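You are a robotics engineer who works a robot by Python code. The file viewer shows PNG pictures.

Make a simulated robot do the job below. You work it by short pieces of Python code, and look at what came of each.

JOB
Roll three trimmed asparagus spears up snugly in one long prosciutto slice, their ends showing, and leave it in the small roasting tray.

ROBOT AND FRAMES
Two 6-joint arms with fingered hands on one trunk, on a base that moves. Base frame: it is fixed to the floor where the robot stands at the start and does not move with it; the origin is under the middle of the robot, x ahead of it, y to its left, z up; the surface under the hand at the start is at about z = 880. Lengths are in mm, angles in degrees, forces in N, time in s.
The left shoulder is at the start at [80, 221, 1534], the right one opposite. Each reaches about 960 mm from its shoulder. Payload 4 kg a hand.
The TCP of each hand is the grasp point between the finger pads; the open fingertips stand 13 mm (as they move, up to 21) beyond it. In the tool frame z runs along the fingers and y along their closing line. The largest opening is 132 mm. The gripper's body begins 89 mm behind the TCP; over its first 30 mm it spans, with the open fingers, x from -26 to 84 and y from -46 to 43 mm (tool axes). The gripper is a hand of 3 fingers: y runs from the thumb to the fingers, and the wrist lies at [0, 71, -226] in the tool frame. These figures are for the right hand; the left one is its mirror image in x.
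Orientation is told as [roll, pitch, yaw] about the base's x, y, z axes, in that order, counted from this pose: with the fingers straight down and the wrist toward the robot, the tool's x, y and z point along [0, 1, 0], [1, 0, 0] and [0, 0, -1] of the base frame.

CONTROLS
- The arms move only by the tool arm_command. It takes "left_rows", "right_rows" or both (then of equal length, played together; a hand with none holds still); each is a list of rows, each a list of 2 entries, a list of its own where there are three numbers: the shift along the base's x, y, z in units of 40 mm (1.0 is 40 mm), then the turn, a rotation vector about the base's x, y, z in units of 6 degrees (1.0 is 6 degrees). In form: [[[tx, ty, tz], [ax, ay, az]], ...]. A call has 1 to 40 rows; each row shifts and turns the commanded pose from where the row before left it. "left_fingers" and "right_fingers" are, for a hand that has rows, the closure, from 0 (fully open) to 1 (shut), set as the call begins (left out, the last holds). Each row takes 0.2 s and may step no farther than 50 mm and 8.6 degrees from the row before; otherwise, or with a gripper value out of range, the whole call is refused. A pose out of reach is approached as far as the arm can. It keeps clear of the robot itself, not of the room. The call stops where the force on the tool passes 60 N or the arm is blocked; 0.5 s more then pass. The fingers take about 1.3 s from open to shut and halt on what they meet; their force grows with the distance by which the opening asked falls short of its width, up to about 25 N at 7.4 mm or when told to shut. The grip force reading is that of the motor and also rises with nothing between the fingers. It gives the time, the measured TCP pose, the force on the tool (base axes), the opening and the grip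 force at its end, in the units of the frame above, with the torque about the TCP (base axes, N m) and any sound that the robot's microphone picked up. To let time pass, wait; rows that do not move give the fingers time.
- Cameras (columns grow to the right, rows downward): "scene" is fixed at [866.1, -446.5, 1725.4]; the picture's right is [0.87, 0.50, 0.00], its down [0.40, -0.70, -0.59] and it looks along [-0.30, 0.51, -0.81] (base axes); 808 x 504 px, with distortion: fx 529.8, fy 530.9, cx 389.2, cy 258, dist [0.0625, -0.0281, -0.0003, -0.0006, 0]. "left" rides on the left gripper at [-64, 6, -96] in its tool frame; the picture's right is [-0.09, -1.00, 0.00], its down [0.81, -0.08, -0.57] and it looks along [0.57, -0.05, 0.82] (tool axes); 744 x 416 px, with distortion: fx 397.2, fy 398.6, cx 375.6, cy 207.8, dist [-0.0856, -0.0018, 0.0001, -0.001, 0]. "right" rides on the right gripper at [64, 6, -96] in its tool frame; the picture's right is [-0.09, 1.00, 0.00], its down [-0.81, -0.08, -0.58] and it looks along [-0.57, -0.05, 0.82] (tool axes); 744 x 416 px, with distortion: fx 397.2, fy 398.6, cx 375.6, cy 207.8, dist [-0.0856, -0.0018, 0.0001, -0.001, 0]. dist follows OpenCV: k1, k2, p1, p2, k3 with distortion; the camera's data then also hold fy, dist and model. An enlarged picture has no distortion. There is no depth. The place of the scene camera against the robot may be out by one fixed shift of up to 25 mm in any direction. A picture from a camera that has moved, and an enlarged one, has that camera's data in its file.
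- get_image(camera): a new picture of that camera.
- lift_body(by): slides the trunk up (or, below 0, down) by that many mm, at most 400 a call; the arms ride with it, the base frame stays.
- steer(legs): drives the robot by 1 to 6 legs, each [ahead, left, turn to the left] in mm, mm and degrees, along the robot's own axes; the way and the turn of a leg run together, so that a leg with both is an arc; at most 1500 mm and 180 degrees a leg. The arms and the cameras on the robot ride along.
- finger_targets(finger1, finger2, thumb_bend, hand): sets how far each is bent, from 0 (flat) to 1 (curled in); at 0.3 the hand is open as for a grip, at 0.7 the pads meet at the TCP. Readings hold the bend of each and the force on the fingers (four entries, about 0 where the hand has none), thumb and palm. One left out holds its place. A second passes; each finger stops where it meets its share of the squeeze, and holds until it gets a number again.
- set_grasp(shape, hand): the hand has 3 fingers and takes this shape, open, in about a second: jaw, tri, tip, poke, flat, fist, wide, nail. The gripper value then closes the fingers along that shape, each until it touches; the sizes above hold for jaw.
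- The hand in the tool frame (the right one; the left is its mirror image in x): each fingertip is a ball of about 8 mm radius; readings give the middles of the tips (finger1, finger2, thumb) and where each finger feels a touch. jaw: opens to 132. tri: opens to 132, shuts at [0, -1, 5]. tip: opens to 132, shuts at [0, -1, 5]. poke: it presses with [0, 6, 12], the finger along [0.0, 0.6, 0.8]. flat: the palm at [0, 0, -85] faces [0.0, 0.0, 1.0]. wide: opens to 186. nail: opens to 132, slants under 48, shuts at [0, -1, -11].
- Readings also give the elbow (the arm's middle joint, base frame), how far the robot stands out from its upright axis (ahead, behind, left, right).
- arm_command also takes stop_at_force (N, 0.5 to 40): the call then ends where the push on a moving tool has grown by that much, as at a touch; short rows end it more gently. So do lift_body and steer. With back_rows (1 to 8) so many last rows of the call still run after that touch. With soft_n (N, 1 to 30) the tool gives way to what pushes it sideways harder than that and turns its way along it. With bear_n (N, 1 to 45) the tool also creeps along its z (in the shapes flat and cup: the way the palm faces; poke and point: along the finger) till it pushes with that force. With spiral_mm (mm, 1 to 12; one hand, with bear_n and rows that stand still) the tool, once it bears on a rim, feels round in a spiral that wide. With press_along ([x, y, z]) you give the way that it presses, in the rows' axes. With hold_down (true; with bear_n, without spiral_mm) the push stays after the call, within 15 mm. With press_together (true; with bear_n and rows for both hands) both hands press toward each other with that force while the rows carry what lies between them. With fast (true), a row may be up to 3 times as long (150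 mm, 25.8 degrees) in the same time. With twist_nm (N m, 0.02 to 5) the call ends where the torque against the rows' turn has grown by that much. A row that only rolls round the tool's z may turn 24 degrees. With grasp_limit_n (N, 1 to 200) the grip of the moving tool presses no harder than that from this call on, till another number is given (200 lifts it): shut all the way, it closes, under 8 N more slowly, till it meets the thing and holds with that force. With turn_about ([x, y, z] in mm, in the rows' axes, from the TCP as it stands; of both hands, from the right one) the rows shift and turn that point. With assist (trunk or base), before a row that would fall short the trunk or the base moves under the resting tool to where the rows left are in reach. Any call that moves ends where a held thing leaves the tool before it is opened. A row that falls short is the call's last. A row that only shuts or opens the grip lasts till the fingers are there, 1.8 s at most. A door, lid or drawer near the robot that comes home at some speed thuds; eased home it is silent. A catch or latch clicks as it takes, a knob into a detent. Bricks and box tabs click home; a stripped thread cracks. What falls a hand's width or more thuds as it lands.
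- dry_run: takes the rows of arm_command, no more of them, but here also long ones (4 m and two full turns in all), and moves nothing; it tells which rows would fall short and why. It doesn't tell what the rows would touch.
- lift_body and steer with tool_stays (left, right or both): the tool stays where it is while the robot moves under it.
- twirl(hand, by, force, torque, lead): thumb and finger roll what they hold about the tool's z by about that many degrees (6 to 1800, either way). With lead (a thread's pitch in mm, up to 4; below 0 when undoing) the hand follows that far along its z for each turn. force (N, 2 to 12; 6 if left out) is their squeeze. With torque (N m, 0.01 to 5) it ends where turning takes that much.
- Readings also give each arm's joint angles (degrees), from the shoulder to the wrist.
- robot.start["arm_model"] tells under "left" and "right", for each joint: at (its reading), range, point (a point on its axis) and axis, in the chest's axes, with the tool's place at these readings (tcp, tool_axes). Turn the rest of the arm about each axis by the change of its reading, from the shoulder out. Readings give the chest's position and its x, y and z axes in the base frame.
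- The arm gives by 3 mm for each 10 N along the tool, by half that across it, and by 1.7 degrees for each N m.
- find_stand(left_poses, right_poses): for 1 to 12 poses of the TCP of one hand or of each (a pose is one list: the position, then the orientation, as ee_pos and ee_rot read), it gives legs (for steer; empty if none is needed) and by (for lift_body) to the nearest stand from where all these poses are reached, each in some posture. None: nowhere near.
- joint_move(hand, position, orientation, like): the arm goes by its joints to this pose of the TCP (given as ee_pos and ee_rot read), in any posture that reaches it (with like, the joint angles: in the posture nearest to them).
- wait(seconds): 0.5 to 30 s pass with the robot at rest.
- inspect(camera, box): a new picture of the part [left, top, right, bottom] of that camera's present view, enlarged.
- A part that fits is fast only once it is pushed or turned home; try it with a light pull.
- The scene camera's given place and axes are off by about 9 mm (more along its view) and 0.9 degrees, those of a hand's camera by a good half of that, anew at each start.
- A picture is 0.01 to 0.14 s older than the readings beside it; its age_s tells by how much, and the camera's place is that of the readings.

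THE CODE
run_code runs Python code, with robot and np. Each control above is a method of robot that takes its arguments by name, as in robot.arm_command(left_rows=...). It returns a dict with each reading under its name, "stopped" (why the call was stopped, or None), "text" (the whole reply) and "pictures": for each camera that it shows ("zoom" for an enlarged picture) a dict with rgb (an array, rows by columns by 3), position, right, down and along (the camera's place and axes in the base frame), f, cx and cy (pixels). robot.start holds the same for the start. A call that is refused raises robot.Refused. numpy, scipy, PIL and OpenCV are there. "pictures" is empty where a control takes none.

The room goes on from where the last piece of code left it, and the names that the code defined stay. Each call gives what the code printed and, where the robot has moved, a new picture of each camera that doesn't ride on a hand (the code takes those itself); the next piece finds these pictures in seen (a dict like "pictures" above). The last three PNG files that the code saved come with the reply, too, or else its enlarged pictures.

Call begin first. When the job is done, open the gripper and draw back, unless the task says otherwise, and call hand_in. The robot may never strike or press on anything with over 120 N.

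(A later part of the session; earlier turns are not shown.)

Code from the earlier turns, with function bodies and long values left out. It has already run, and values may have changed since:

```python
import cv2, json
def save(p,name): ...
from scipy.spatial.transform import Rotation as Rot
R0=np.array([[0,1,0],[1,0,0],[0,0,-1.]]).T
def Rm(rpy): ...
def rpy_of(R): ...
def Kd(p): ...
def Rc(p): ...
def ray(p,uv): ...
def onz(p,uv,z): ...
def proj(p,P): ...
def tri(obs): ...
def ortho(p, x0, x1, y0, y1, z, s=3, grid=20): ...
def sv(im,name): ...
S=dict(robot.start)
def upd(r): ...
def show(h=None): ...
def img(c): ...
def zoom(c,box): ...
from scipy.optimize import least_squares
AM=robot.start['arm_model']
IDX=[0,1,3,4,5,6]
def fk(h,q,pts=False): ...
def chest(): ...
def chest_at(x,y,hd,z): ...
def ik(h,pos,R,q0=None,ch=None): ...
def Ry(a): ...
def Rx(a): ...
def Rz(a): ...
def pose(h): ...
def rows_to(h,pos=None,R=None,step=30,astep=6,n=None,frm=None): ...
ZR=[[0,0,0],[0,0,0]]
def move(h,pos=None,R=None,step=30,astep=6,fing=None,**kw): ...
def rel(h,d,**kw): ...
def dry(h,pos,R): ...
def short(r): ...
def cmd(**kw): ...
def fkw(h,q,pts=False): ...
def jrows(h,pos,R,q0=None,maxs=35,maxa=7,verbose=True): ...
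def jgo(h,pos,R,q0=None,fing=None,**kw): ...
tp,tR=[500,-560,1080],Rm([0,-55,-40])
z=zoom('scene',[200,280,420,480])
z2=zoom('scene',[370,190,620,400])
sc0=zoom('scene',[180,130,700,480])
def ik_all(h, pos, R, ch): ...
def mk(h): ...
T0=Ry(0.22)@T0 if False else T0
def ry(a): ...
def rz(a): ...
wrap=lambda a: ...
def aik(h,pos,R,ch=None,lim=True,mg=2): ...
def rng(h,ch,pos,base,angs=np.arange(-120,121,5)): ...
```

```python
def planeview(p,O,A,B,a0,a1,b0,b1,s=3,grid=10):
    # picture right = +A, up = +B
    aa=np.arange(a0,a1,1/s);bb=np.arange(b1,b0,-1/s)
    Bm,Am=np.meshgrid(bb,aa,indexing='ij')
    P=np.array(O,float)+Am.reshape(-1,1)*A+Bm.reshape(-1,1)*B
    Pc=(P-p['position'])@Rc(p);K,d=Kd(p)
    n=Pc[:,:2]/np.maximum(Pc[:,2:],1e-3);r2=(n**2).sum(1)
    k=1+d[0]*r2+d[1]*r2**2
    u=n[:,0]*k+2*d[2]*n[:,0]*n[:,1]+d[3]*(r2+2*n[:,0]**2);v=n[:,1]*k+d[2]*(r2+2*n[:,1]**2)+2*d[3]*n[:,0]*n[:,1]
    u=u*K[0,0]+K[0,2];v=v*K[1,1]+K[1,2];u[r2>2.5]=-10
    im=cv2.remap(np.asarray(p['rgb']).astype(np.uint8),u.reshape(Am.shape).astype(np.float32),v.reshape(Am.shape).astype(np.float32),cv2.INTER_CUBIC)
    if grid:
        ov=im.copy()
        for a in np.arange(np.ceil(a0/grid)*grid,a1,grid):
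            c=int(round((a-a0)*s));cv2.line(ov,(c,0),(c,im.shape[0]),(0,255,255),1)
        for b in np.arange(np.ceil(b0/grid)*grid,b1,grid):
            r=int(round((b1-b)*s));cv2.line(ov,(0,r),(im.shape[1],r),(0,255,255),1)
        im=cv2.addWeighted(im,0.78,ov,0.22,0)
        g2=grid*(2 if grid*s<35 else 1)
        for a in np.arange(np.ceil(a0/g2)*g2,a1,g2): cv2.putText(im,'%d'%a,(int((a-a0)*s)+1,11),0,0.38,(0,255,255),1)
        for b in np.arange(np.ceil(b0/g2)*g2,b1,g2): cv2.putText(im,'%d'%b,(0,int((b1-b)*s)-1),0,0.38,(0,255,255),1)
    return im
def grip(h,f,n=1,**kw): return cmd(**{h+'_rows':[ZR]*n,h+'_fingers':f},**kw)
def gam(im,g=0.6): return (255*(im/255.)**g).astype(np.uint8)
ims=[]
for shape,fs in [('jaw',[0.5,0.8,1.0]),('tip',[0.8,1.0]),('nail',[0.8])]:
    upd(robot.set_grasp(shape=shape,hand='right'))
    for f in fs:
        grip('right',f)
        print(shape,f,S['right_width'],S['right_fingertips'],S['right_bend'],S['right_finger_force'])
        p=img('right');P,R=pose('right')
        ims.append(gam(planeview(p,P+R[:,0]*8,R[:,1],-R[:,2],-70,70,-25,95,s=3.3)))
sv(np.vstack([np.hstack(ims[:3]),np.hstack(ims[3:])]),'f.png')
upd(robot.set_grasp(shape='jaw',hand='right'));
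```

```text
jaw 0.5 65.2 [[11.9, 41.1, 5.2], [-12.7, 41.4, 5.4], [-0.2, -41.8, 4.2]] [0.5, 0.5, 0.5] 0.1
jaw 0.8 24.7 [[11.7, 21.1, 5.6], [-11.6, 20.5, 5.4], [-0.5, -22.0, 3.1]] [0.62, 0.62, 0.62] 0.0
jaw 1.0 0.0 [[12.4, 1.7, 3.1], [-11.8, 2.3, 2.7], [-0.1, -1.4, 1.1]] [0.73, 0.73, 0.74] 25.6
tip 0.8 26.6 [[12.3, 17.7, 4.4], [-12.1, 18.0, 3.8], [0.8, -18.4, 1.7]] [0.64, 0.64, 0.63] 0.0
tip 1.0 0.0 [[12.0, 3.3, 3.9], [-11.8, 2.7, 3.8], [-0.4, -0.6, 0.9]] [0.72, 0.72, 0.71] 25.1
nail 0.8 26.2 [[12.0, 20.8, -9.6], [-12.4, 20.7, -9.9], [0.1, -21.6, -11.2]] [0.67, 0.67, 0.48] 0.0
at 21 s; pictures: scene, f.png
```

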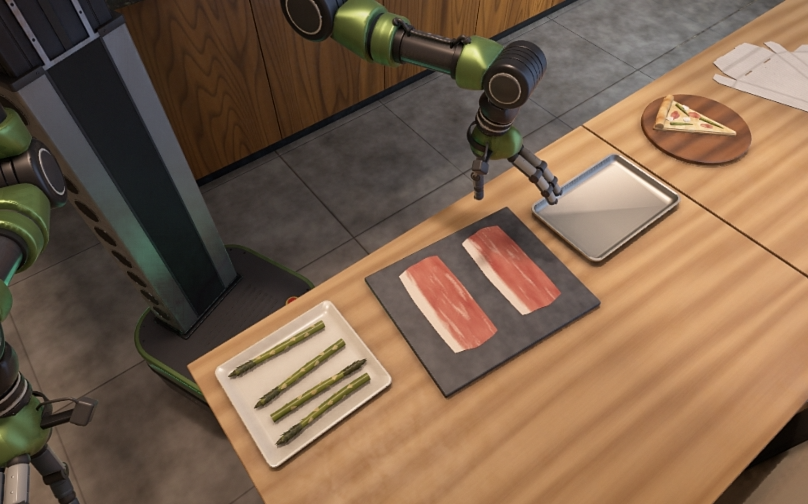

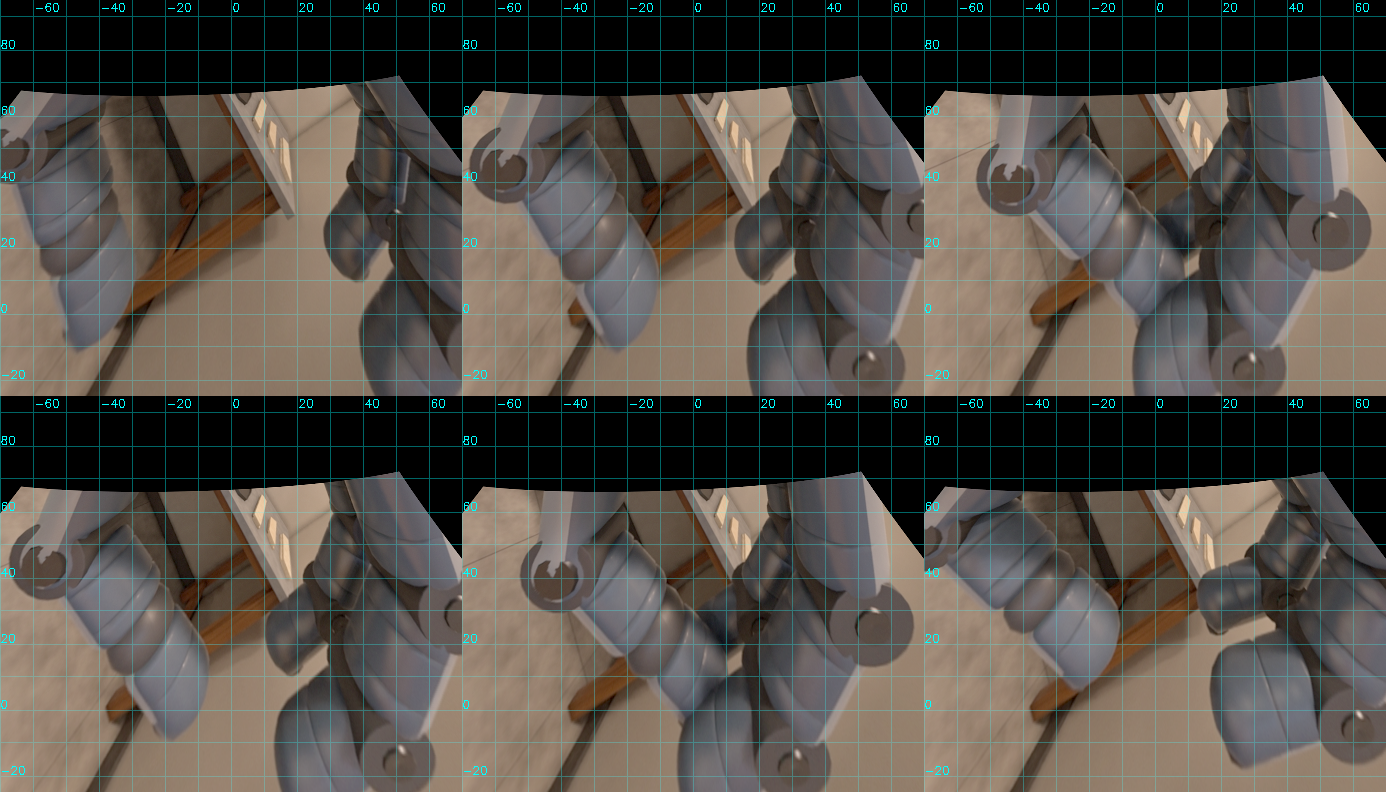

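```python
YW=-28.0
RW=Rz(YW);OW=np.array([699,56,0.])
U,V,Z=RW[:,0],RW[:,1],np.array([0,0,1.])
def W(u,v,z): return OW+u*U+v*V+z*Z
def toW(P): return (np.array(P,float)-OW)@RW
def RWf(pitch=0,tilt=0,yaw=180): return RW@Ry(pitch)@Rx(tilt)@Rz(yaw)@R0
sp={'s1':([527,-95],[447,-258]),'s2':([579,-106],[518,-281]),'s3':([555,-281],[630,-116]),'s4':([651,-140],[586,-311])}
for k,(a,b) in sp.items():
    a=toW(a+[890]);b=toW(b+[890]);print(k,(a+b)/2,np.degrees(np.arctan2(-(a-b)[0],(a-b)[1]))%180)
print('tray',toW([885,440,890]))
for D in [540,580]:
 for vb in [0,-200]:
  for H in [1350,1430,1500]:
    b=W(-D,vb,0);ch=chest_at(b[0],b[1],YW,H)
    print('D',D,'vb',vb,'H',H)
    for h in ['left','right']:
        print('  ',h,[[int(q[6]) for q in aik(h,W(u,v,z),RWf(0,0,180+y),ch)] for u,v,z,y in [(-80,-305,895,2),(-15,-290,895,9),(50,-285,895,7),(-50,0,900,0),(-50,0,980,0),(100,0,900,0),(-15,425,900,6)]])
```

```text
s1 [ -78.  -304.8  890. ] 1.8583089468333742
s2 [ -15.8 -291.   890. ] 8.782904823021331
s3 [  25.4 -274.7  890. ] 3.5560452195834387
s4 [  61.1 -286.3  890. ] 7.1873535167406235
tray [-16.  426.4 890. ]
D 540 vb 0 H 1350
   left [[-119, 60], [-114, 65], [-113, 66], [-151, 28], [-156, 23], [-156], [161]]
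   right [[164], [161], [165], [-151, 28], [-156, 23], [-156], []]
D 540 vb 0 H 1430
   left [[-111, 68], [-103, 76], [], [-147, 32], [-151, 28], [-152], [157]]
   right [[161], [158], [162], [-147, 32], [-151, 28], [-152], []]
D 540 vb 0 H 1500
   left [[], [], [], [-142, 37], [-147, 32], [-148, 31], [154]]
   right [[159], [155], [159], [-142, 37], [-147, 32], [-148, 31], []]
D 540 vb -200 H 1350
   left [[-138, 41], [-135, 44], [-139, 40], [], [], [], [141, -38]]
   right [[-164], [], [], [-133, 46], [-138, 41], [-134, 45], []]
D 540 vb -200 H 1430
   left [[-131, 48], [-129, 50], [-134, 45], [], [], [], [136, -43]]
   right [[-161], [], [], [-126, 53], [-133, 46], [-125, 54], []]
D 540 vb -200 H 1500
   left [[-125, 54], [-123, 56], [-127, 52], [], [], [], [129, -50]]
   right [[-158], [-169], [-168], [-119, 60], [-127, 52], [], []]
D 580 vb 0 H 1350
   left [[-119, 60], [-113, 66], [], [-153, 26], [-157, 22], [-157], [162]]
   right [[166], [162], [165], [-153, 26], [-157, 22], [-157], []]
D 580 vb 0 H 1430
   left [[-110, 69], [], [], [-149, 30], [-153, 26], [-153], [159]]
   right [[163], [159], [162], [-149, 30], [-153, 26], [-153], []]
D 580 vb 0 H 1500
   left [[], [], [], [-144, 35], [-149, 30], [-147, 32], [156]]
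   right [[161], [156], [160], [-144, 35], [-149, 30], [-147, 32], []]
D 580 vb -200 H 1350
   left [[-139, 40], [-137, 42], [-140, 39], [], [], [], [142, -37]]
   right [[-166], [], [], [-134, 45], [-139, 40], [-132, 47], []]
D 580 vb -200 H 1430
   left [[-134, 45], [-130, 49], [-134, 45], [], [], [], [137, -42]]
   right [[-163], [], [], [-127, 52], [-134, 45], [], []]
D 580 vb -200 H 1500
   left [[-127, 52], [-124, 55], [-126, 53], [], [], [], [129, -50]]
   right [[-160], [], [-169], [-120, 59], [-128, 51], [], []]
at 21 s; pictures: none, as the robot has not moved
```

```python
b=W(-560,0,0);print(b)
r=upd(robot.steer(legs=[[100,160,-10]]));print(r['stopped'],S['robot x, y, heading'])
x,y,hd=S['robot x, y, heading']
r=upd(robot.steer(legs=[[0,0,YW-hd]]));print(r['stopped'],S['robot x, y, heading'])
x,y,hd=S['robot x, y, heading'];d=Rz(hd).T@(b-np.array([x,y,0]));print(d)
r=upd(robot.steer(legs=[[float(d[0]),float(d[1]),0]]));print(r['text'])
```

```text
[204.5 318.9   0. ]
None [112.1, 156.7, -9.8]
None [109.8, 156.4, -27.9]
[  7.7 188.    0. ]
clock: 27.9
left_ee_pos: [951.1, 168.7, 1004.0]
left_ee_rot: [0.1, -28.5, -27.9]
left_ft_force: [0.0, 0.3, 0.3]
left_torque: [0.0, 0.0, 0.04]
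left_width: 131.9
left_finger_force: 0.1
left_shape: jaw
left_bend: [0.3, 0.3, 0.3]
left_finger forces: [0.1, 0.0, 0.1, 0.0, 0.0, 0.0]
left_fingertips: [[-11.9, 74.5, 4.7], [12.7, 73.8, 5.0], [-0.7, -75.2, 4.5]]
left_joint angles: [0.0, 36.9, 0.0, 56.1, 0.0, -104.4, 0.0]
left_elbow: [607.6, 352.7, 1257.8]
right_ee_pos: [382.8, -413.8, 1080.0]
right_ee_rot: [0.2, -54.9, -68.5]
right_ft_force: [0.0, 0.0, 0.1]
right_torque: [-0.03, 0.01, 0.01]
right_width: 130.8
right_finger_force: 0.1
right_shape: jaw
right_bend: [0.3, 0.3, 0.31]
right_finger forces: [0.0, 0.1, 0.0, 0.0, 0.0, 0.0]
right_fingertips: [[11.7, 73.6, 5.0], [-12.2, 74.0, 5.4], [0.1, -74.9, 4.0]]
right_joint angles: [39.0, 4.0, 0.0, 110.2, -0.1, -99.2, 1.2]
right_elbow: [201.6, 22.0, 1162.3]
trunk travel left (down, up): [-787.0, 53.0]
robot x, y, heading: [208.0, 313.2, -27.5]
stands out: [807.0, 290.0, 291.0, 613.0]
chest position: [208.0, 310.3, 1534.6]
chest axes: [[0.8836, -0.4681, -0.0027], [0.4681, 0.8836, 0.0013], [0.0018, -0.0024, 1.0]]
at 28 s; pictures: scene
```

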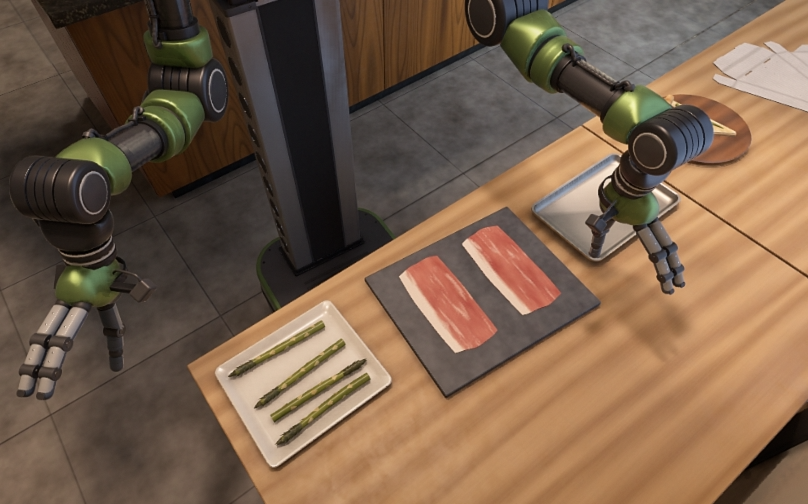

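```python
def ik(h,pos,R,q0=None,ch=None):
    o=aik(h,pos,R,ch)
    if not o: return np.array(aik(h,pos,R,ch,lim=False)),99
    q0=np.array(S[h+'_joint angles'] if q0 is None else q0,float)
    return min(o,key=lambda q:np.abs(q-q0).sum()),0
def showW(h=None):
    for hh in ([h] if h else ['left','right']):
        p,R=pose(hh);M=RW.T@R@R0.T@Rz(180).T
        e=Rot.from_matrix(M).as_euler('YXZ',degrees=True)
        print(hh,'W',toW(p),'pitch,tilt,dyaw',e,'F',np.array(S[hh+'_ft_force'])@RW,'w',S[hh+'_width'],'gf',S[hh+'_finger_force'],'ff',S[hh+'_finger forces'],'J',np.array(S[hh+'_joint angles'])[IDX])
for h,v in [('left',150),('right',-150)]:
    tp,tR=W(0,v,1150),RWf(-15,0,180)
    print(aik(h,tp,tR))
    rows,PP,RR=jrows(h,tp,tR,q0=[0,30,0,90,0,-50,-150]);print(np.array([toW(p) for p in PP])[::3])
    print(robot.dry_run(**{h+'_rows':rows})['text'])
```

```text
[]
Traceback (most recent call last):
  File "code13", line 15, in <module>
    rows,PP,RR=jrows(h,tp,tR,q0=[0,30,0,90,0,-50,-150]);print(np.array([toW(p) for p in PP])[::3])
               ~~~~~^^^^^^^^^^^^^^^^^^^^^^^^^^^^^^^^^^^
  File "code6", line 8, in jrows
    if e>1: raise Exception('IK %.1f %s'%(e,qb))
            ^^^^^^^^^^^^^^^^^^^^^^^^^^^^^^^^^^^^
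Exception: IK 99.0 [[ -10.6    4.7    0.   124.2   -8.9  -74.2 -171.5]
 [ -10.6    4.7    0.   124.2  171.1   74.2    8.5]]
at 28 s; pictures: none, as the robot has not moved
```

```python
for h,v,dy in [('left',170,20),('right',-170,-20)]:
    tp,tR=W(0,v,1150),RWf(-15,0,180+dy)
    print(aik(h,tp,tR))
    rows,PP,RR=jrows(h,tp,tR,q0=[0,30,0,90,0,-50,-150]);print(np.array([toW(p) for p in PP])[::3])
    print(robot.dry_run(**{h+'_rows':rows})['text'])
```

```text
[array([ -11.1,    5.4,    0. ,  123.5,  -21.9,  -78.3, -152.7]), array([-11.1,   5.4,   0. , 123.5, 158.1,  78.3,  27.3])]
q [ -11.1    5.4    0.   123.5  -21.9  -78.3 -152.7] n 25 minz 1004.0
[[ 169.7  217.9 1004. ]
 [ 175.7  184.6 1021.1]
 [ 168.1  154.3 1039.7]
 [ 149.3  130.3 1057.2]
 [ 122.7  115.5 1072.5]
 [  92.3  111.5 1086.1]
 [  61.8  118.5 1100. ]
 [  33.8  135.7 1117.3]
 [   9.1  160.8 1141.3]]
every row is in reach
left fingertips at the last pose, as now bent (base frame): [[713.0, 226.0, 1127.0], [709.0, 203.0, 1130.0], [854.0, 196.0, 1167.0]]
[array([ -12.7,    5.7,    0. ,  123.2,  -23.4,  -78.8, -151.6]), array([-12.7,   5.7,   0. , 123.2, 156.6,  78.8,  28.4])]
q [ -12.7    5.7    0.   123.2  -23.4  -78.8 -151.6] n 29 minz 1080.0
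[[ -58.6 -563.3 1080. ]
 [ -14.8 -514.6 1097. ]
 [  17.3 -459.3 1110.5]
 [  37.  -401.6 1119.9]
 [  45.1 -346.  1125.5]
 [  43.7 -296.  1128.2]
 [  35.9 -254.2 1129.3]
 [  24.9 -221.4 1130.8]
 [  13.9 -197.2 1134.7]
 [   5.2 -179.7 1142.8]]
every row is in reach
right fingertips at the last pose, as now bent (base frame): [[566.0, -51.0, 1127.0], [584.0, -35.0, 1129.0], [670.0, -151.0, 1166.0]]
at 28 s; pictures: scene
```

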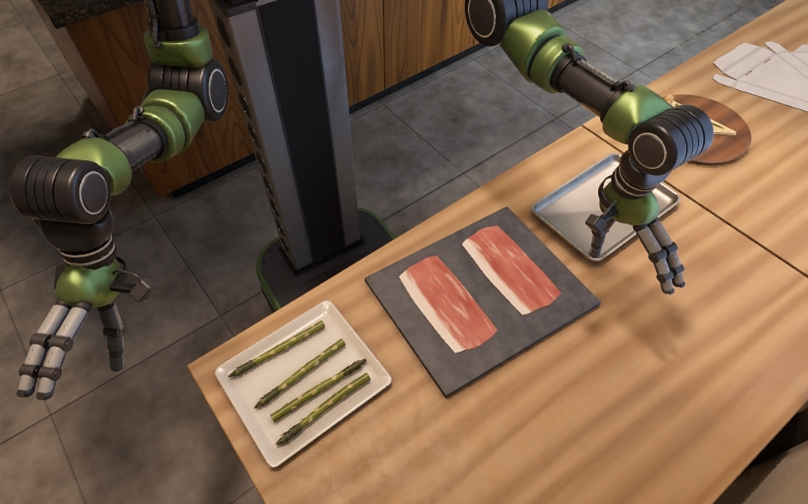

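```python
for h,v,dy in [('left',170,20),('right',-170,-20)]:
    jgo(h,W(0,v,1150),RWf(-15,0,180+dy),q0=[0,30,0,90,0,-50,-150])
upd(robot.lift_body(by=-110));showW();print(S['chest position'])
pl=img('left');pr=img('right');save(pl,'l.png');save(pr,'r.png')
```

```text
q [ -11.1    5.4    0.   123.5  -21.9  -78.3 -152.7] n 25 minz 1004.0
q [ -12.3    5.8    0.   123.3  -23.1  -78.8 -151.9] n 29 minz 1081.0
left W [   2.3  170.5 1042.7] pitch,tilt,dyaw [-15.2   0.   19.9] F [ 0.2  0.5 -0.2] w 131.9 gf 0.1 ff [0.1, 0.0, 0.0, 0.1, 0.0, 0.0] J [ -11.4    5.4  124.3  -22.2  -79.1 -152.8]
right W [   1.8 -169.7 1041.9] pitch,tilt,dyaw [-15.5  -0.1 -20.2] F [ 0.4 -0.3  0.7] w 130.8 gf 0.1 ff [0.0, 0.0, 0.1, 0.0, 0.0, 0.0] J [ -12.6    5.3  124.2  -23.4  -79.2 -151.5]
[208.9, 312.8, 1425.7]
at 42 s; pictures: scene, l.png, r.png
```

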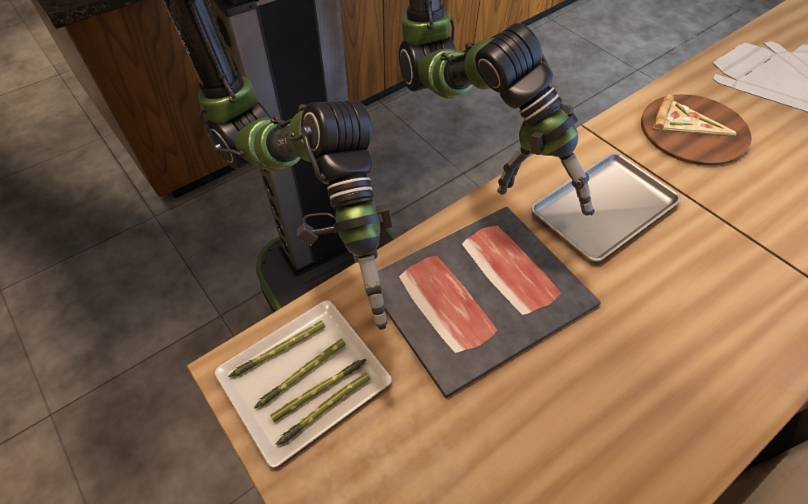

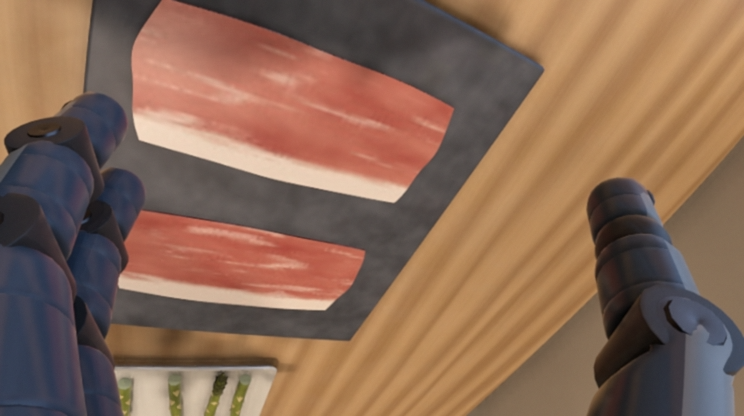

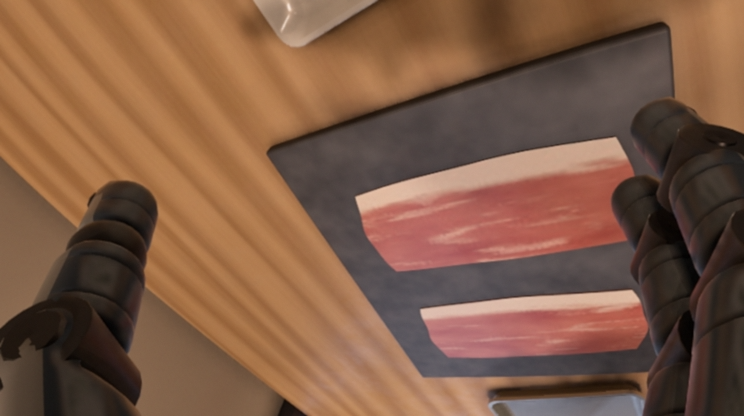

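```python
def snap(h):
    r=robot.get_image(camera=h);p=dict(r['pictures'][h]);p['cam']=h
    if h!='scene':
        if h+'_ee_pos' in r: upd(r)
        p['tool']=pose(h)
    return p
views=[]
QF=[0,30,0,90,0,-50,-150]
def go(h,u,v,z,pitch=0,tilt=0,dyaw=0,fing=None):
    return jgo(h,W(u,v,z),RWf(pitch,tilt,180+dyaw),q0=QF,fing=fing,verbose=False)
go('left',0,330,1100,-15,0,30)
for a in [(0,-60,1020,0,0,0),(0,-20,990,0,15,-10),(30,-20,1060,-20,15,-40),(-40,0,1040,15,10,-30),(20,60,1040,-10,20,-90),(0,20,1080,0,25,0),(20,100,1020,0,10,0),(-10,-100,980,0,-10,0)]:
    try:
        r=go('right',*a)
        views.append(snap('right'))
    except Exception as e: print(a,e)
go('right',0,-330,1100,-15,0,-30)
for a in [(0,160,1020,0,0,20),(0,100,990,0,-15,10),(30,120,1060,-20,-15,40),(-40,100,1040,15,-10,30),(20,40,1040,-10,-20,90),(0,60,1080,0,-25,0),(20,0,1020,0,-10,0),(-10,100,980,0,10,0)]:
    try:
        r=go('left',*a)
        views.append(snap('left'))
    except Exception as e: print(a,e)
go('left',0,330,1100,-15,0,30)
zs=zoom('scene',[350,190,620,400]);zs['cam']='scene'
def top(p,z,u0=-150,u1=150,v0=-130,v1=240,s=1,grid=0):
    return planeview(p,W(0,0,z),-V,U,-v1,-v0,u0,u1,s=s,grid=grid)
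ims=[top(p,890,s=0.9) for p in views]
while len(ims)<16: ims.append(ims[0]*0)
sv(np.vstack([np.hstack(ims[i*4:i*4+4]) for i in range(4)]),'m.png')
```

```text
(20, 60, 1040, -10, 20, -90) IK 99.0 [[ -30.5   30.5    0.    92.   -26.6 -121.6  -71.8]
 [ -30.5   30.5    0.    92.   153.4  121.6  108.2]]
(20, 40, 1040, -10, -20, 90) IK 99.0 [[ -19.9   24.5    0.   102.1  -26.5 -121.3  -83.3]
 [ -19.9   24.5    0.   102.1  153.5  121.3   96.7]]
at 72 s; pictures: scene, m.png
```

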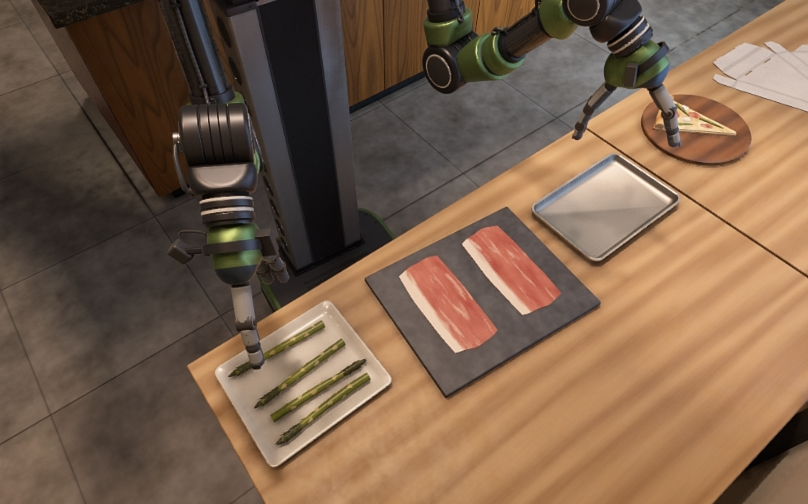

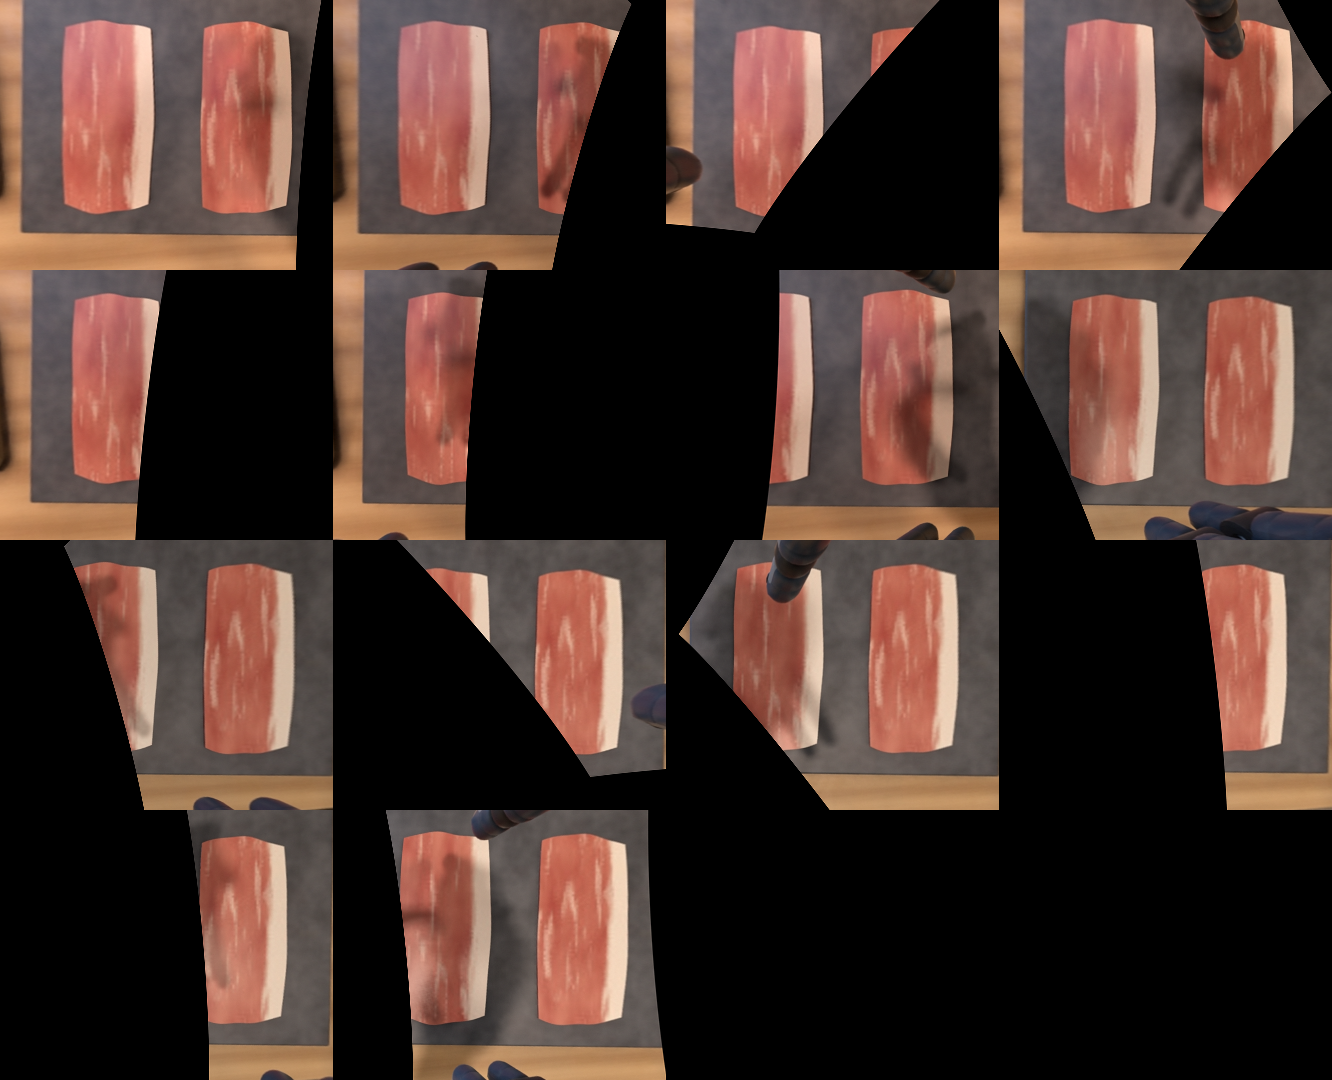

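```python
s=3;zz=893
def TOP(p): return top(p,zz,s=s)
def px2W(c,r): return W(150-r/s,240-c/s,zz)
ref=TOP(views[7]);sv(top(views[7],zz,s=3,grid=10),'ref.png')
def feat(im):
    f=im.astype(np.float32);a=f[...,0]-cv2.GaussianBlur(f[...,0],(0,0),14);b=f[...,1]-cv2.GaussianBlur(f[...,1],(0,0),14)
    return np.dstack([a,b,b]).astype(np.float32)
fr=feat(ref)
g=cv2.GaussianBlur(ref[...,0].astype(np.float32),(0,0),2)+cv2.GaussianBlur(ref[...,1].astype(np.float32),(0,0),2)
msk=np.zeros(g.shape,np.uint8);msk[40:770,170:1040]=255
kp=cv2.goodFeaturesToTrack(g,30,0.02,50,mask=msk,blockSize=15).reshape(-1,2).astype(int)
obs=[];hw=36;sw=50
allv=views+[zs]
for vi,p in enumerate(allv):
    T=TOP(p);f=feat(T);f=cv2.copyMakeBorder(f,100,100,100,100,0);Tp=cv2.copyMakeBorder(T,100,100,100,100,0)
    for k,(c,r) in enumerate(kp):
        t=fr[r-hw:r+hw+1,c-hw:c+hw+1]
        if t.shape[:2]!=(2*hw+1,2*hw+1): continue
        a=f[r+100-hw-sw:r+100+hw+sw+1,c+100-hw-sw:c+100+hw+sw+1]
        m=cv2.matchTemplate(a,t,cv2.TM_CCOEFF_NORMED);_,mx,_,(j,i)=cv2.minMaxLoc(m)
        cc,rr=c+j-sw,r+i-sw
        if mx>0.85 and Tp[rr+100-hw:rr+100+hw,cc+100-hw:cc+100+hw].sum(2).min()>10:
            obs.append((vi,k,proj(p,px2W(cc,rr))[0]))
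print(len(kp),len(obs),[sum(o[0]==i for o in obs) for i in range(len(allv))])
def corr(p,x):
    q=dict(p);R=Rc(p);q['position']=p['position']+R@x[:3];R2=R@Rot.from_rotvec(np.radians(x[3:6])).as_matrix()
    q['right'],q['down'],q['along']=R2.T;return q
ci={'left':0,'right':6,'scene':12}
def res(x):
    P=x[19:].reshape(-1,2);out=[]
    cv=[corr(p,x[ci[p['cam']]:ci[p['cam']]+6]) for p in allv]
    for vi,p in enumerate(cv):
        oo=[o for o in obs if o[0]==vi]
        if not oo: continue
        X=onz(p,[o[2] for o in oo],x[18]);out.append(((X[:,:2]-P[[o[1] for o in oo]])/0.6).ravel())
    pri=np.r_[x[0:3]/4,x[3:6]/0.5,x[6:9]/4,x[9:12]/0.5,x[12:15]/15,x[15:18]/0.9]
    return np.r_[np.concatenate(out),pri]
x0=np.r_[np.zeros(18),zz,np.array([px2W(c,r)[:2] for c,r in kp]).ravel()]
sol=least_squares(res,x0,loss='soft_l1');print(sol.x[:19].round(2).tolist(),np.median(np.abs(res(x0)))*.6,np.median(np.abs(sol.fun))*.6,np.percentile(np.abs(sol.fun),90)*.6)
CAL={k:sol.x[i:i+6] for k,i in ci.items()}
```

```text
30 258 [29, 22, 9, 24, 7, 7, 19, 29, 22, 17, 25, 10, 10, 28, 0]
[2.76, 0.88, 7.71, -0.09, -0.1, -0.41, -1.13, 2.65, 11.31, 0.32, 0.17, 0.09, 0.0, -0.0, 0.0, 0.0, -0.0, 0.0, 894.81] 2.037323172483994 0.3496962615878374 1.2166652417597659
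at 72 s; pictures: ref.png
```

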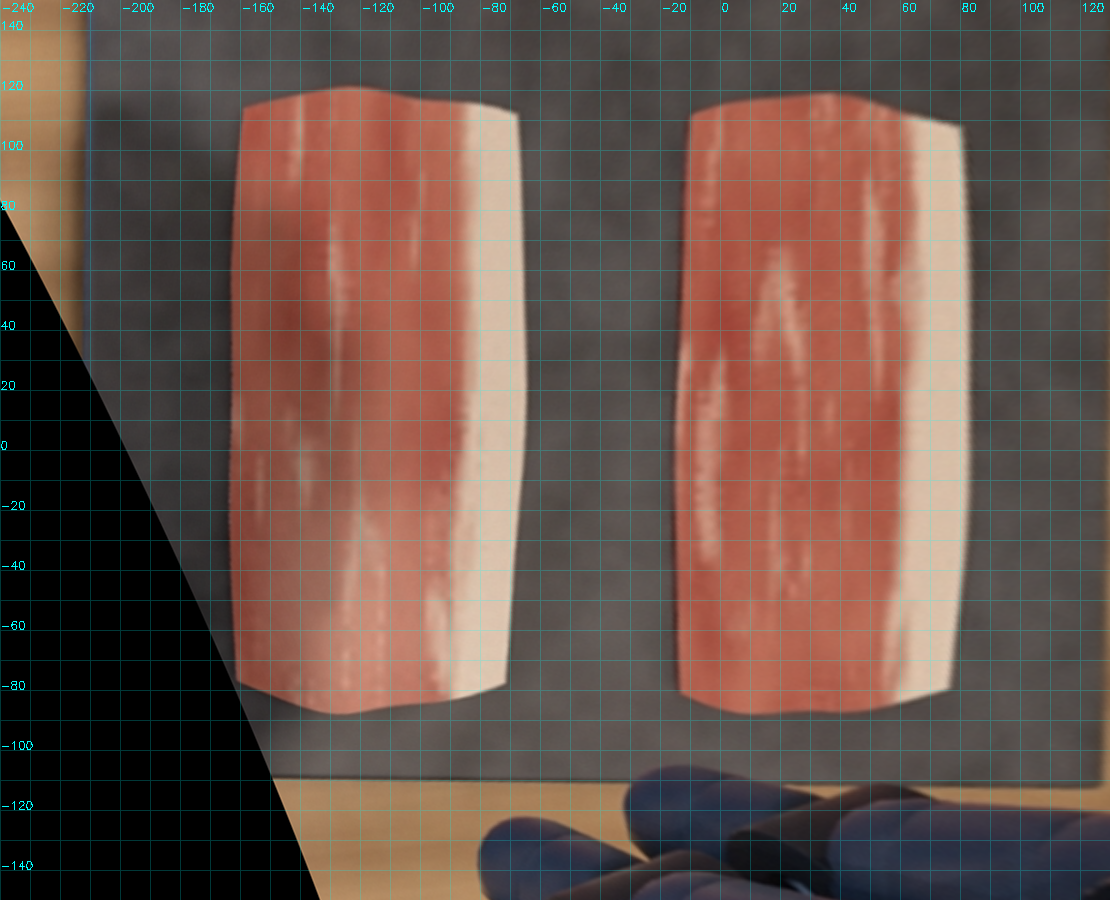

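```python
def tipsW(h):
    p,R=pose(h);return np.array([toW(p+R@np.array(t)) for t in S[h+'_fingertips']])
def mv(h,u,v,z,pitch=0,tilt=0,dyaw=0,**kw): return move(h,W(u,v,z),RWf(pitch,tilt,180+dyaw),**kw)
def touch(h,dz=-30,F=2,step=2):
    n=int(np.ceil(abs(dz)/step));return cmd(**{h+'_rows':[[[0,0,dz/n/40],[0,0,0]]]*n},stop_at_force=F)
go('right',0,-108,960,0,0,0,fing=0.85)
mv('right',0,-108,920);showW('right');print(tipsW('right'))
r=touch('right',-30,2,1.5);showW('right');print(tipsW('right'))
upd(robot.wait(seconds=0.5));showW('right');print(tipsW('right'))
mv('right',0,-108,940)
go('left',0,215,960,0,0,25,fing=0.85) if False else None
```

```text
right W [  -0.3 -109.3  919.7] pitch,tilt,dyaw [ 0.2  0.1 -0.1] F [0.8 0.2 0.3] w 20.4 gf 0.1 ff [0.0, 0.1, 0.1, 0.1, 0.1, 0.0] J [ -15.8    7.4  103.8  -10.6  -72.5 -164.4]
[[ -19.4 -121.5  914.3]
 [ -18.   -97.9  914.7]
 [  18.6 -108.8  915.2]]
STOPPED: stopped in row 11 (right hand): the force on the tool changed by as much as was asked; the commanded pose now lies on the row's line, as far along as the tool got
NOTE: ["stopped in row 11 (right hand): the force on the tool changed by as much as was asked; the commanded pose now lies on the row's line, as far along as the tool got"]
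right W [  -0.3 -109.4  906.8] pitch,tilt,dyaw [ 0.2  0.1 -0.1] F [ 0.3 -0.2 -0.4] w 20.4 gf 0.0 ff [0.0, 0.0, 0.0, 0.0, 0.1, 0.0] J [ -15.8    6.9  102.3  -10.7  -70.5 -164. ]
[[ -19.4 -121.6  901.4]
 [ -18.   -98.   901.8]
 [  18.6 -108.9  902.3]]
right W [  -0.3 -109.5  906.7] pitch,tilt,dyaw [ 0.1  0.1 -0.1] F [-0.2 -0.3  0.7] w 20.4 gf 0.0 ff [0.6, 0.2, 0.1, 0.1, 0.0, 0.0] J [ -15.8    6.8  102.3  -10.7  -70.5 -164. ]
[[ -19.5 -121.6  901.3]
 [ -18.   -98.   901.7]
 [  18.5 -108.9  902.3]]
at 80 s; pictures: scene
```

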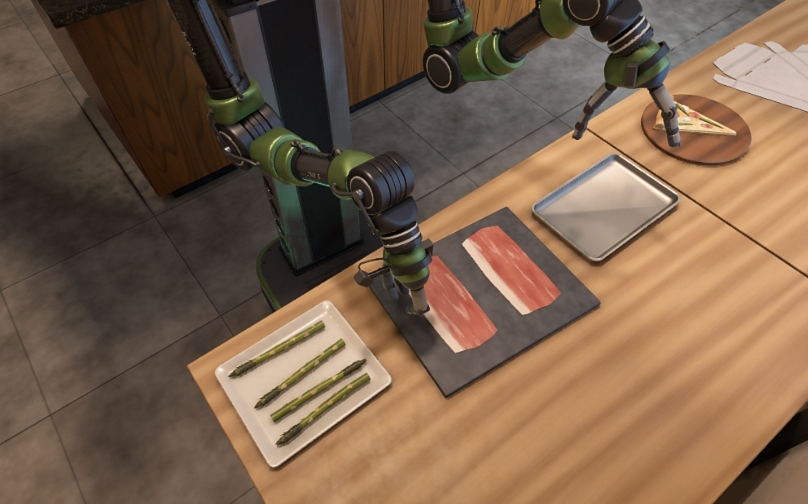

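```python
go('right',0,-330,1100,-15,0,-30)
def cp(p,cam=None):
    cam=cam or p['cam']
    return corr(p,CAL[cam])
# scene matches with a large window
ref=top(cp(views[7]),894.8,s=3);zz=894.8;fr=feat(ref)
T=top(zs,zz,s=3);f=cv2.copyMakeBorder(feat(T),200,200,200,200,0)
m=cv2.matchTemplate(f,fr[50:760,190:1020],cv2.TM_CCOEFF_NORMED);_,mx,_,(j,i)=cv2.minMaxLoc(m);dc,dr=j-200-190,i-200-50;print(mx,dc/3,dr/3)
PP=[];UV=[];sw=25
for c,r in kp:
    t=fr[r-hw:r+hw+1,c-hw:c+hw+1];a=f[r+dr+200-hw-sw:r+dr+200+hw+sw+1,c+dc+200-hw-sw:c+dc+200+hw+sw+1]
    m=cv2.matchTemplate(a,t,cv2.TM_CCOEFF_NORMED);_,mx,_,(j,i)=cv2.minMaxLoc(m)
    if mx>0.8: PP.append(px2W(c,r));UV.append(proj(zs,px2W(c+dc+j-sw,r+dr+i-sw))[0])
PP=np.array(PP);UV=np.array(UV)
def rs(x): return np.r_[((onz(corr(zs,x),UV,zz)-PP)[:,:2]/0.7).ravel(),x[:3]/15,x[3:]/0.9]
so=least_squares(rs,np.zeros(6),loss='soft_l1');print(len(PP),so.x,np.abs(so.fun).mean());CAL['scene']=so.x
def Z_(cam,box):
    p=dict(zoom(cam,box));p['cam']=cam;return cp(p)
def I_(cam): return cp(snap(cam))
zz_=Z_('scene',[180,130,700,480])
sv(top(zz_,893,-200,200,-480,560,s=1.4,grid=20),'o.png')
sv(top(cp(views[7]),894.8,-130,140,-130,100,s=3.5,grid=10),'o2.png')
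```

```text
0.4599446654319763 -27.0 12.0
29 [-1.8  7.2 -0.2 -0.8 -0.7 -0. ] 0.16590795268452868
at 82 s; pictures: scene, o.png, o2.png
```

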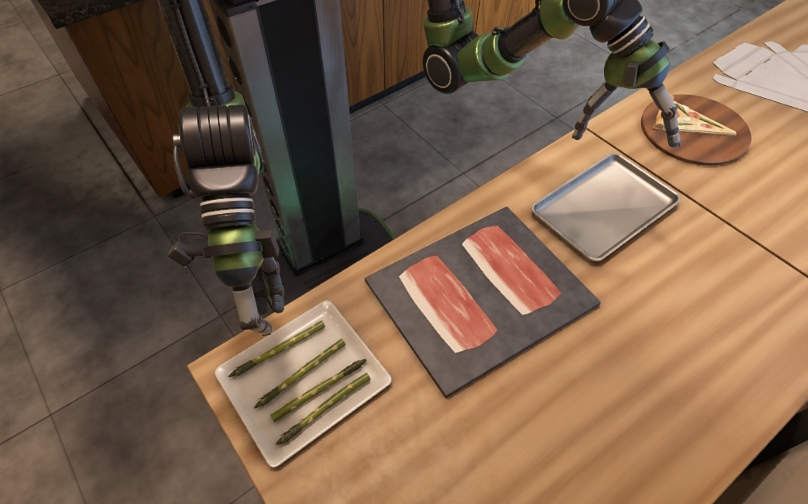

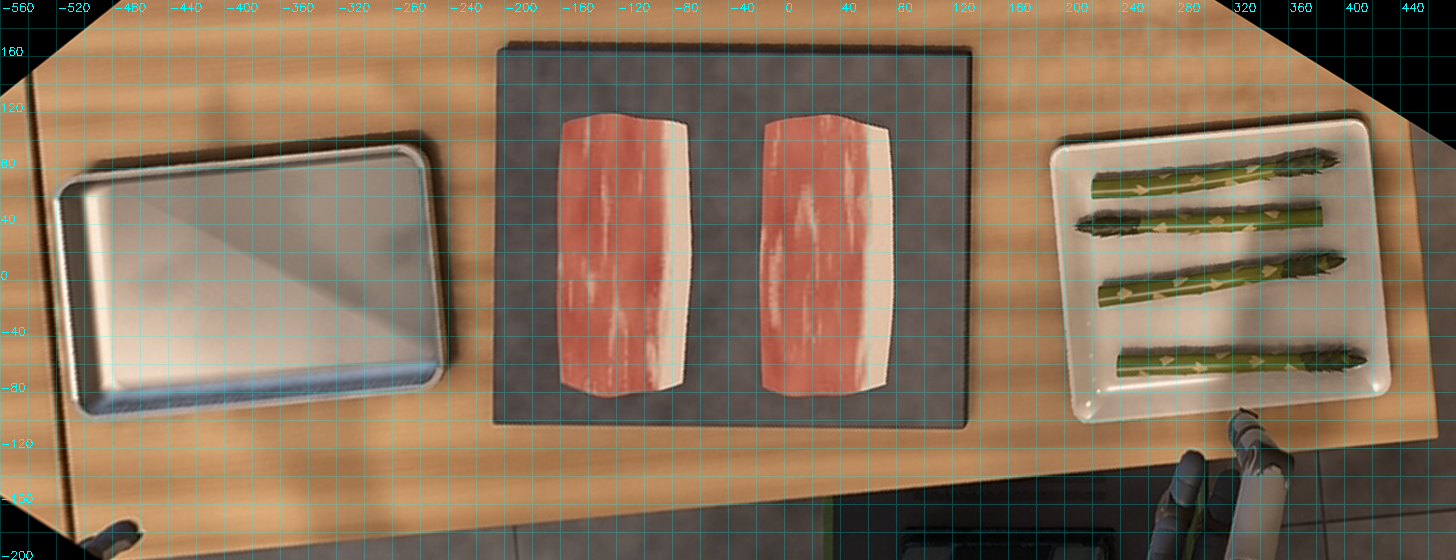

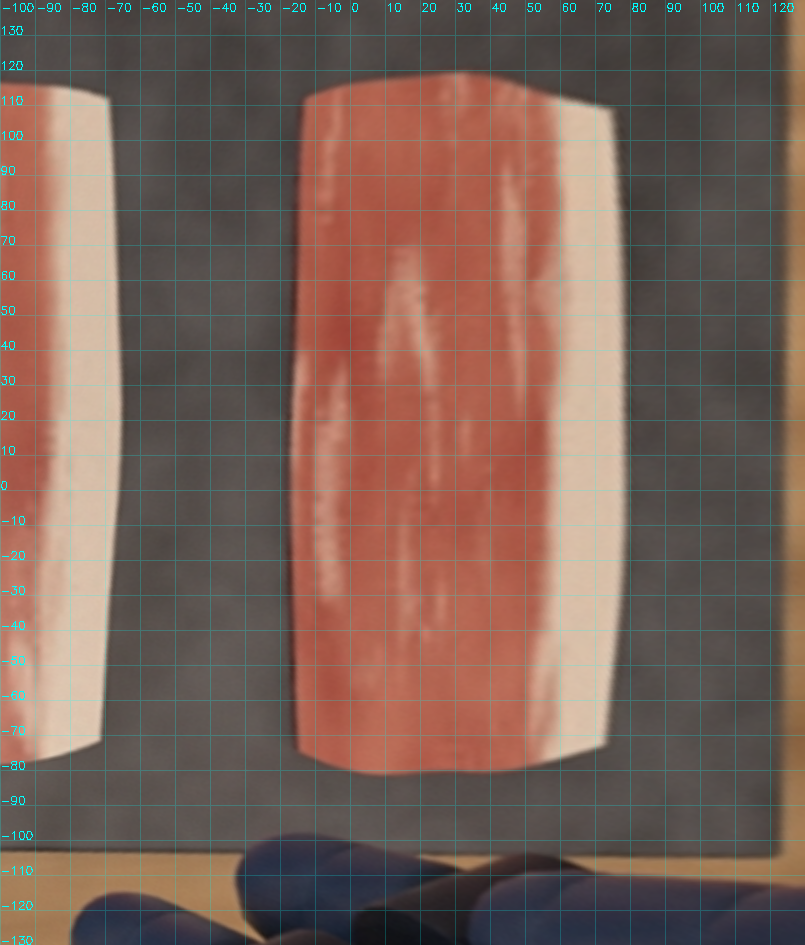

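```python
OW=W(19,-31,0)
ZB=893.3
r=go('right',-60,-190,960,0,35,0,fing=0)
r=go('left',-60,0,960,0,0,0,fing=0.8)
showW()
def side(p,v,u0,u1,z0,z1,s=4,grid=10): # picture right = +u
    return planeview(p,W(0,v,0),U,Z,u0,u1,z0,z1,s=s,grid=grid)
ims=[]
for shape,fs in [('jaw',[0.6,0.8,0.9]),('nail',[0.7,0.85,0.95])]:
    upd(robot.set_grasp(shape=shape,hand='left'))
    for f in fs:
        grip('left',f)
        print(shape,f,S['left_width'],S['left_fingertips'])
        p=I_('right')
        ims.append(gam(side(p,-6,-125,5,935,1060,s=3.5)))
sv(np.vstack([np.hstack(ims[:3]),np.hstack(ims[3:])]),'f.png')
save(p,'r.png')
upd(robot.set_grasp(shape='jaw',hand='left'));
```

```text
left W [-59.   -0.3 960.6] pitch,tilt,dyaw [-0.5 -0.1  0. ] F [ 0.5 -0.5 -0.1] w 24.8 gf 0.0 ff [0.0, 0.0, 0.0, 0.0, 0.0, 0.1] J [ -34.4   12.3  104.4  -21.7  -82.1 -149.5]
right W [ -58.1 -190.1  959.8] pitch,tilt,dyaw [-0.5 34.9 -0.5] F [-0.2  0.1  0.5] w 131.1 gf 0.1 ff [0.0, 0.0, 0.0, 0.0, 0.0, 0.0] J [  19.1    2.2  110.  -140.6   78.4   -1.7]
jaw 0.6 52.0 [[-12.6, 34.2, 5.1], [12.7, 34.3, 5.3], [-0.3, -35.1, 4.2]]
jaw 0.8 25.7 [[-11.4, 20.7, 5.3], [11.7, 20.8, 3.9], [0.5, -22.7, 4.0]]
jaw 0.9 13.8 [[-11.4, 15.2, 4.4], [12.3, 15.5, 4.7], [-0.3, -16.1, 4.4]]
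nail 0.7 39.3 [[-12.0, 27.7, -11.3], [11.7, 28.3, -10.9], [-0.5, -28.8, -11.8]]
nail 0.85 20.0 [[-11.3, 17.0, -11.0], [11.8, 17.4, -10.9], [-0.3, -18.8, -12.8]]
nail 0.95 6.5 [[-12.3, 10.9, -11.4], [11.8, 10.9, -11.6], [-0.2, -11.9, -11.8]]
at 106 s; pictures: scene, f.png, r.png
```

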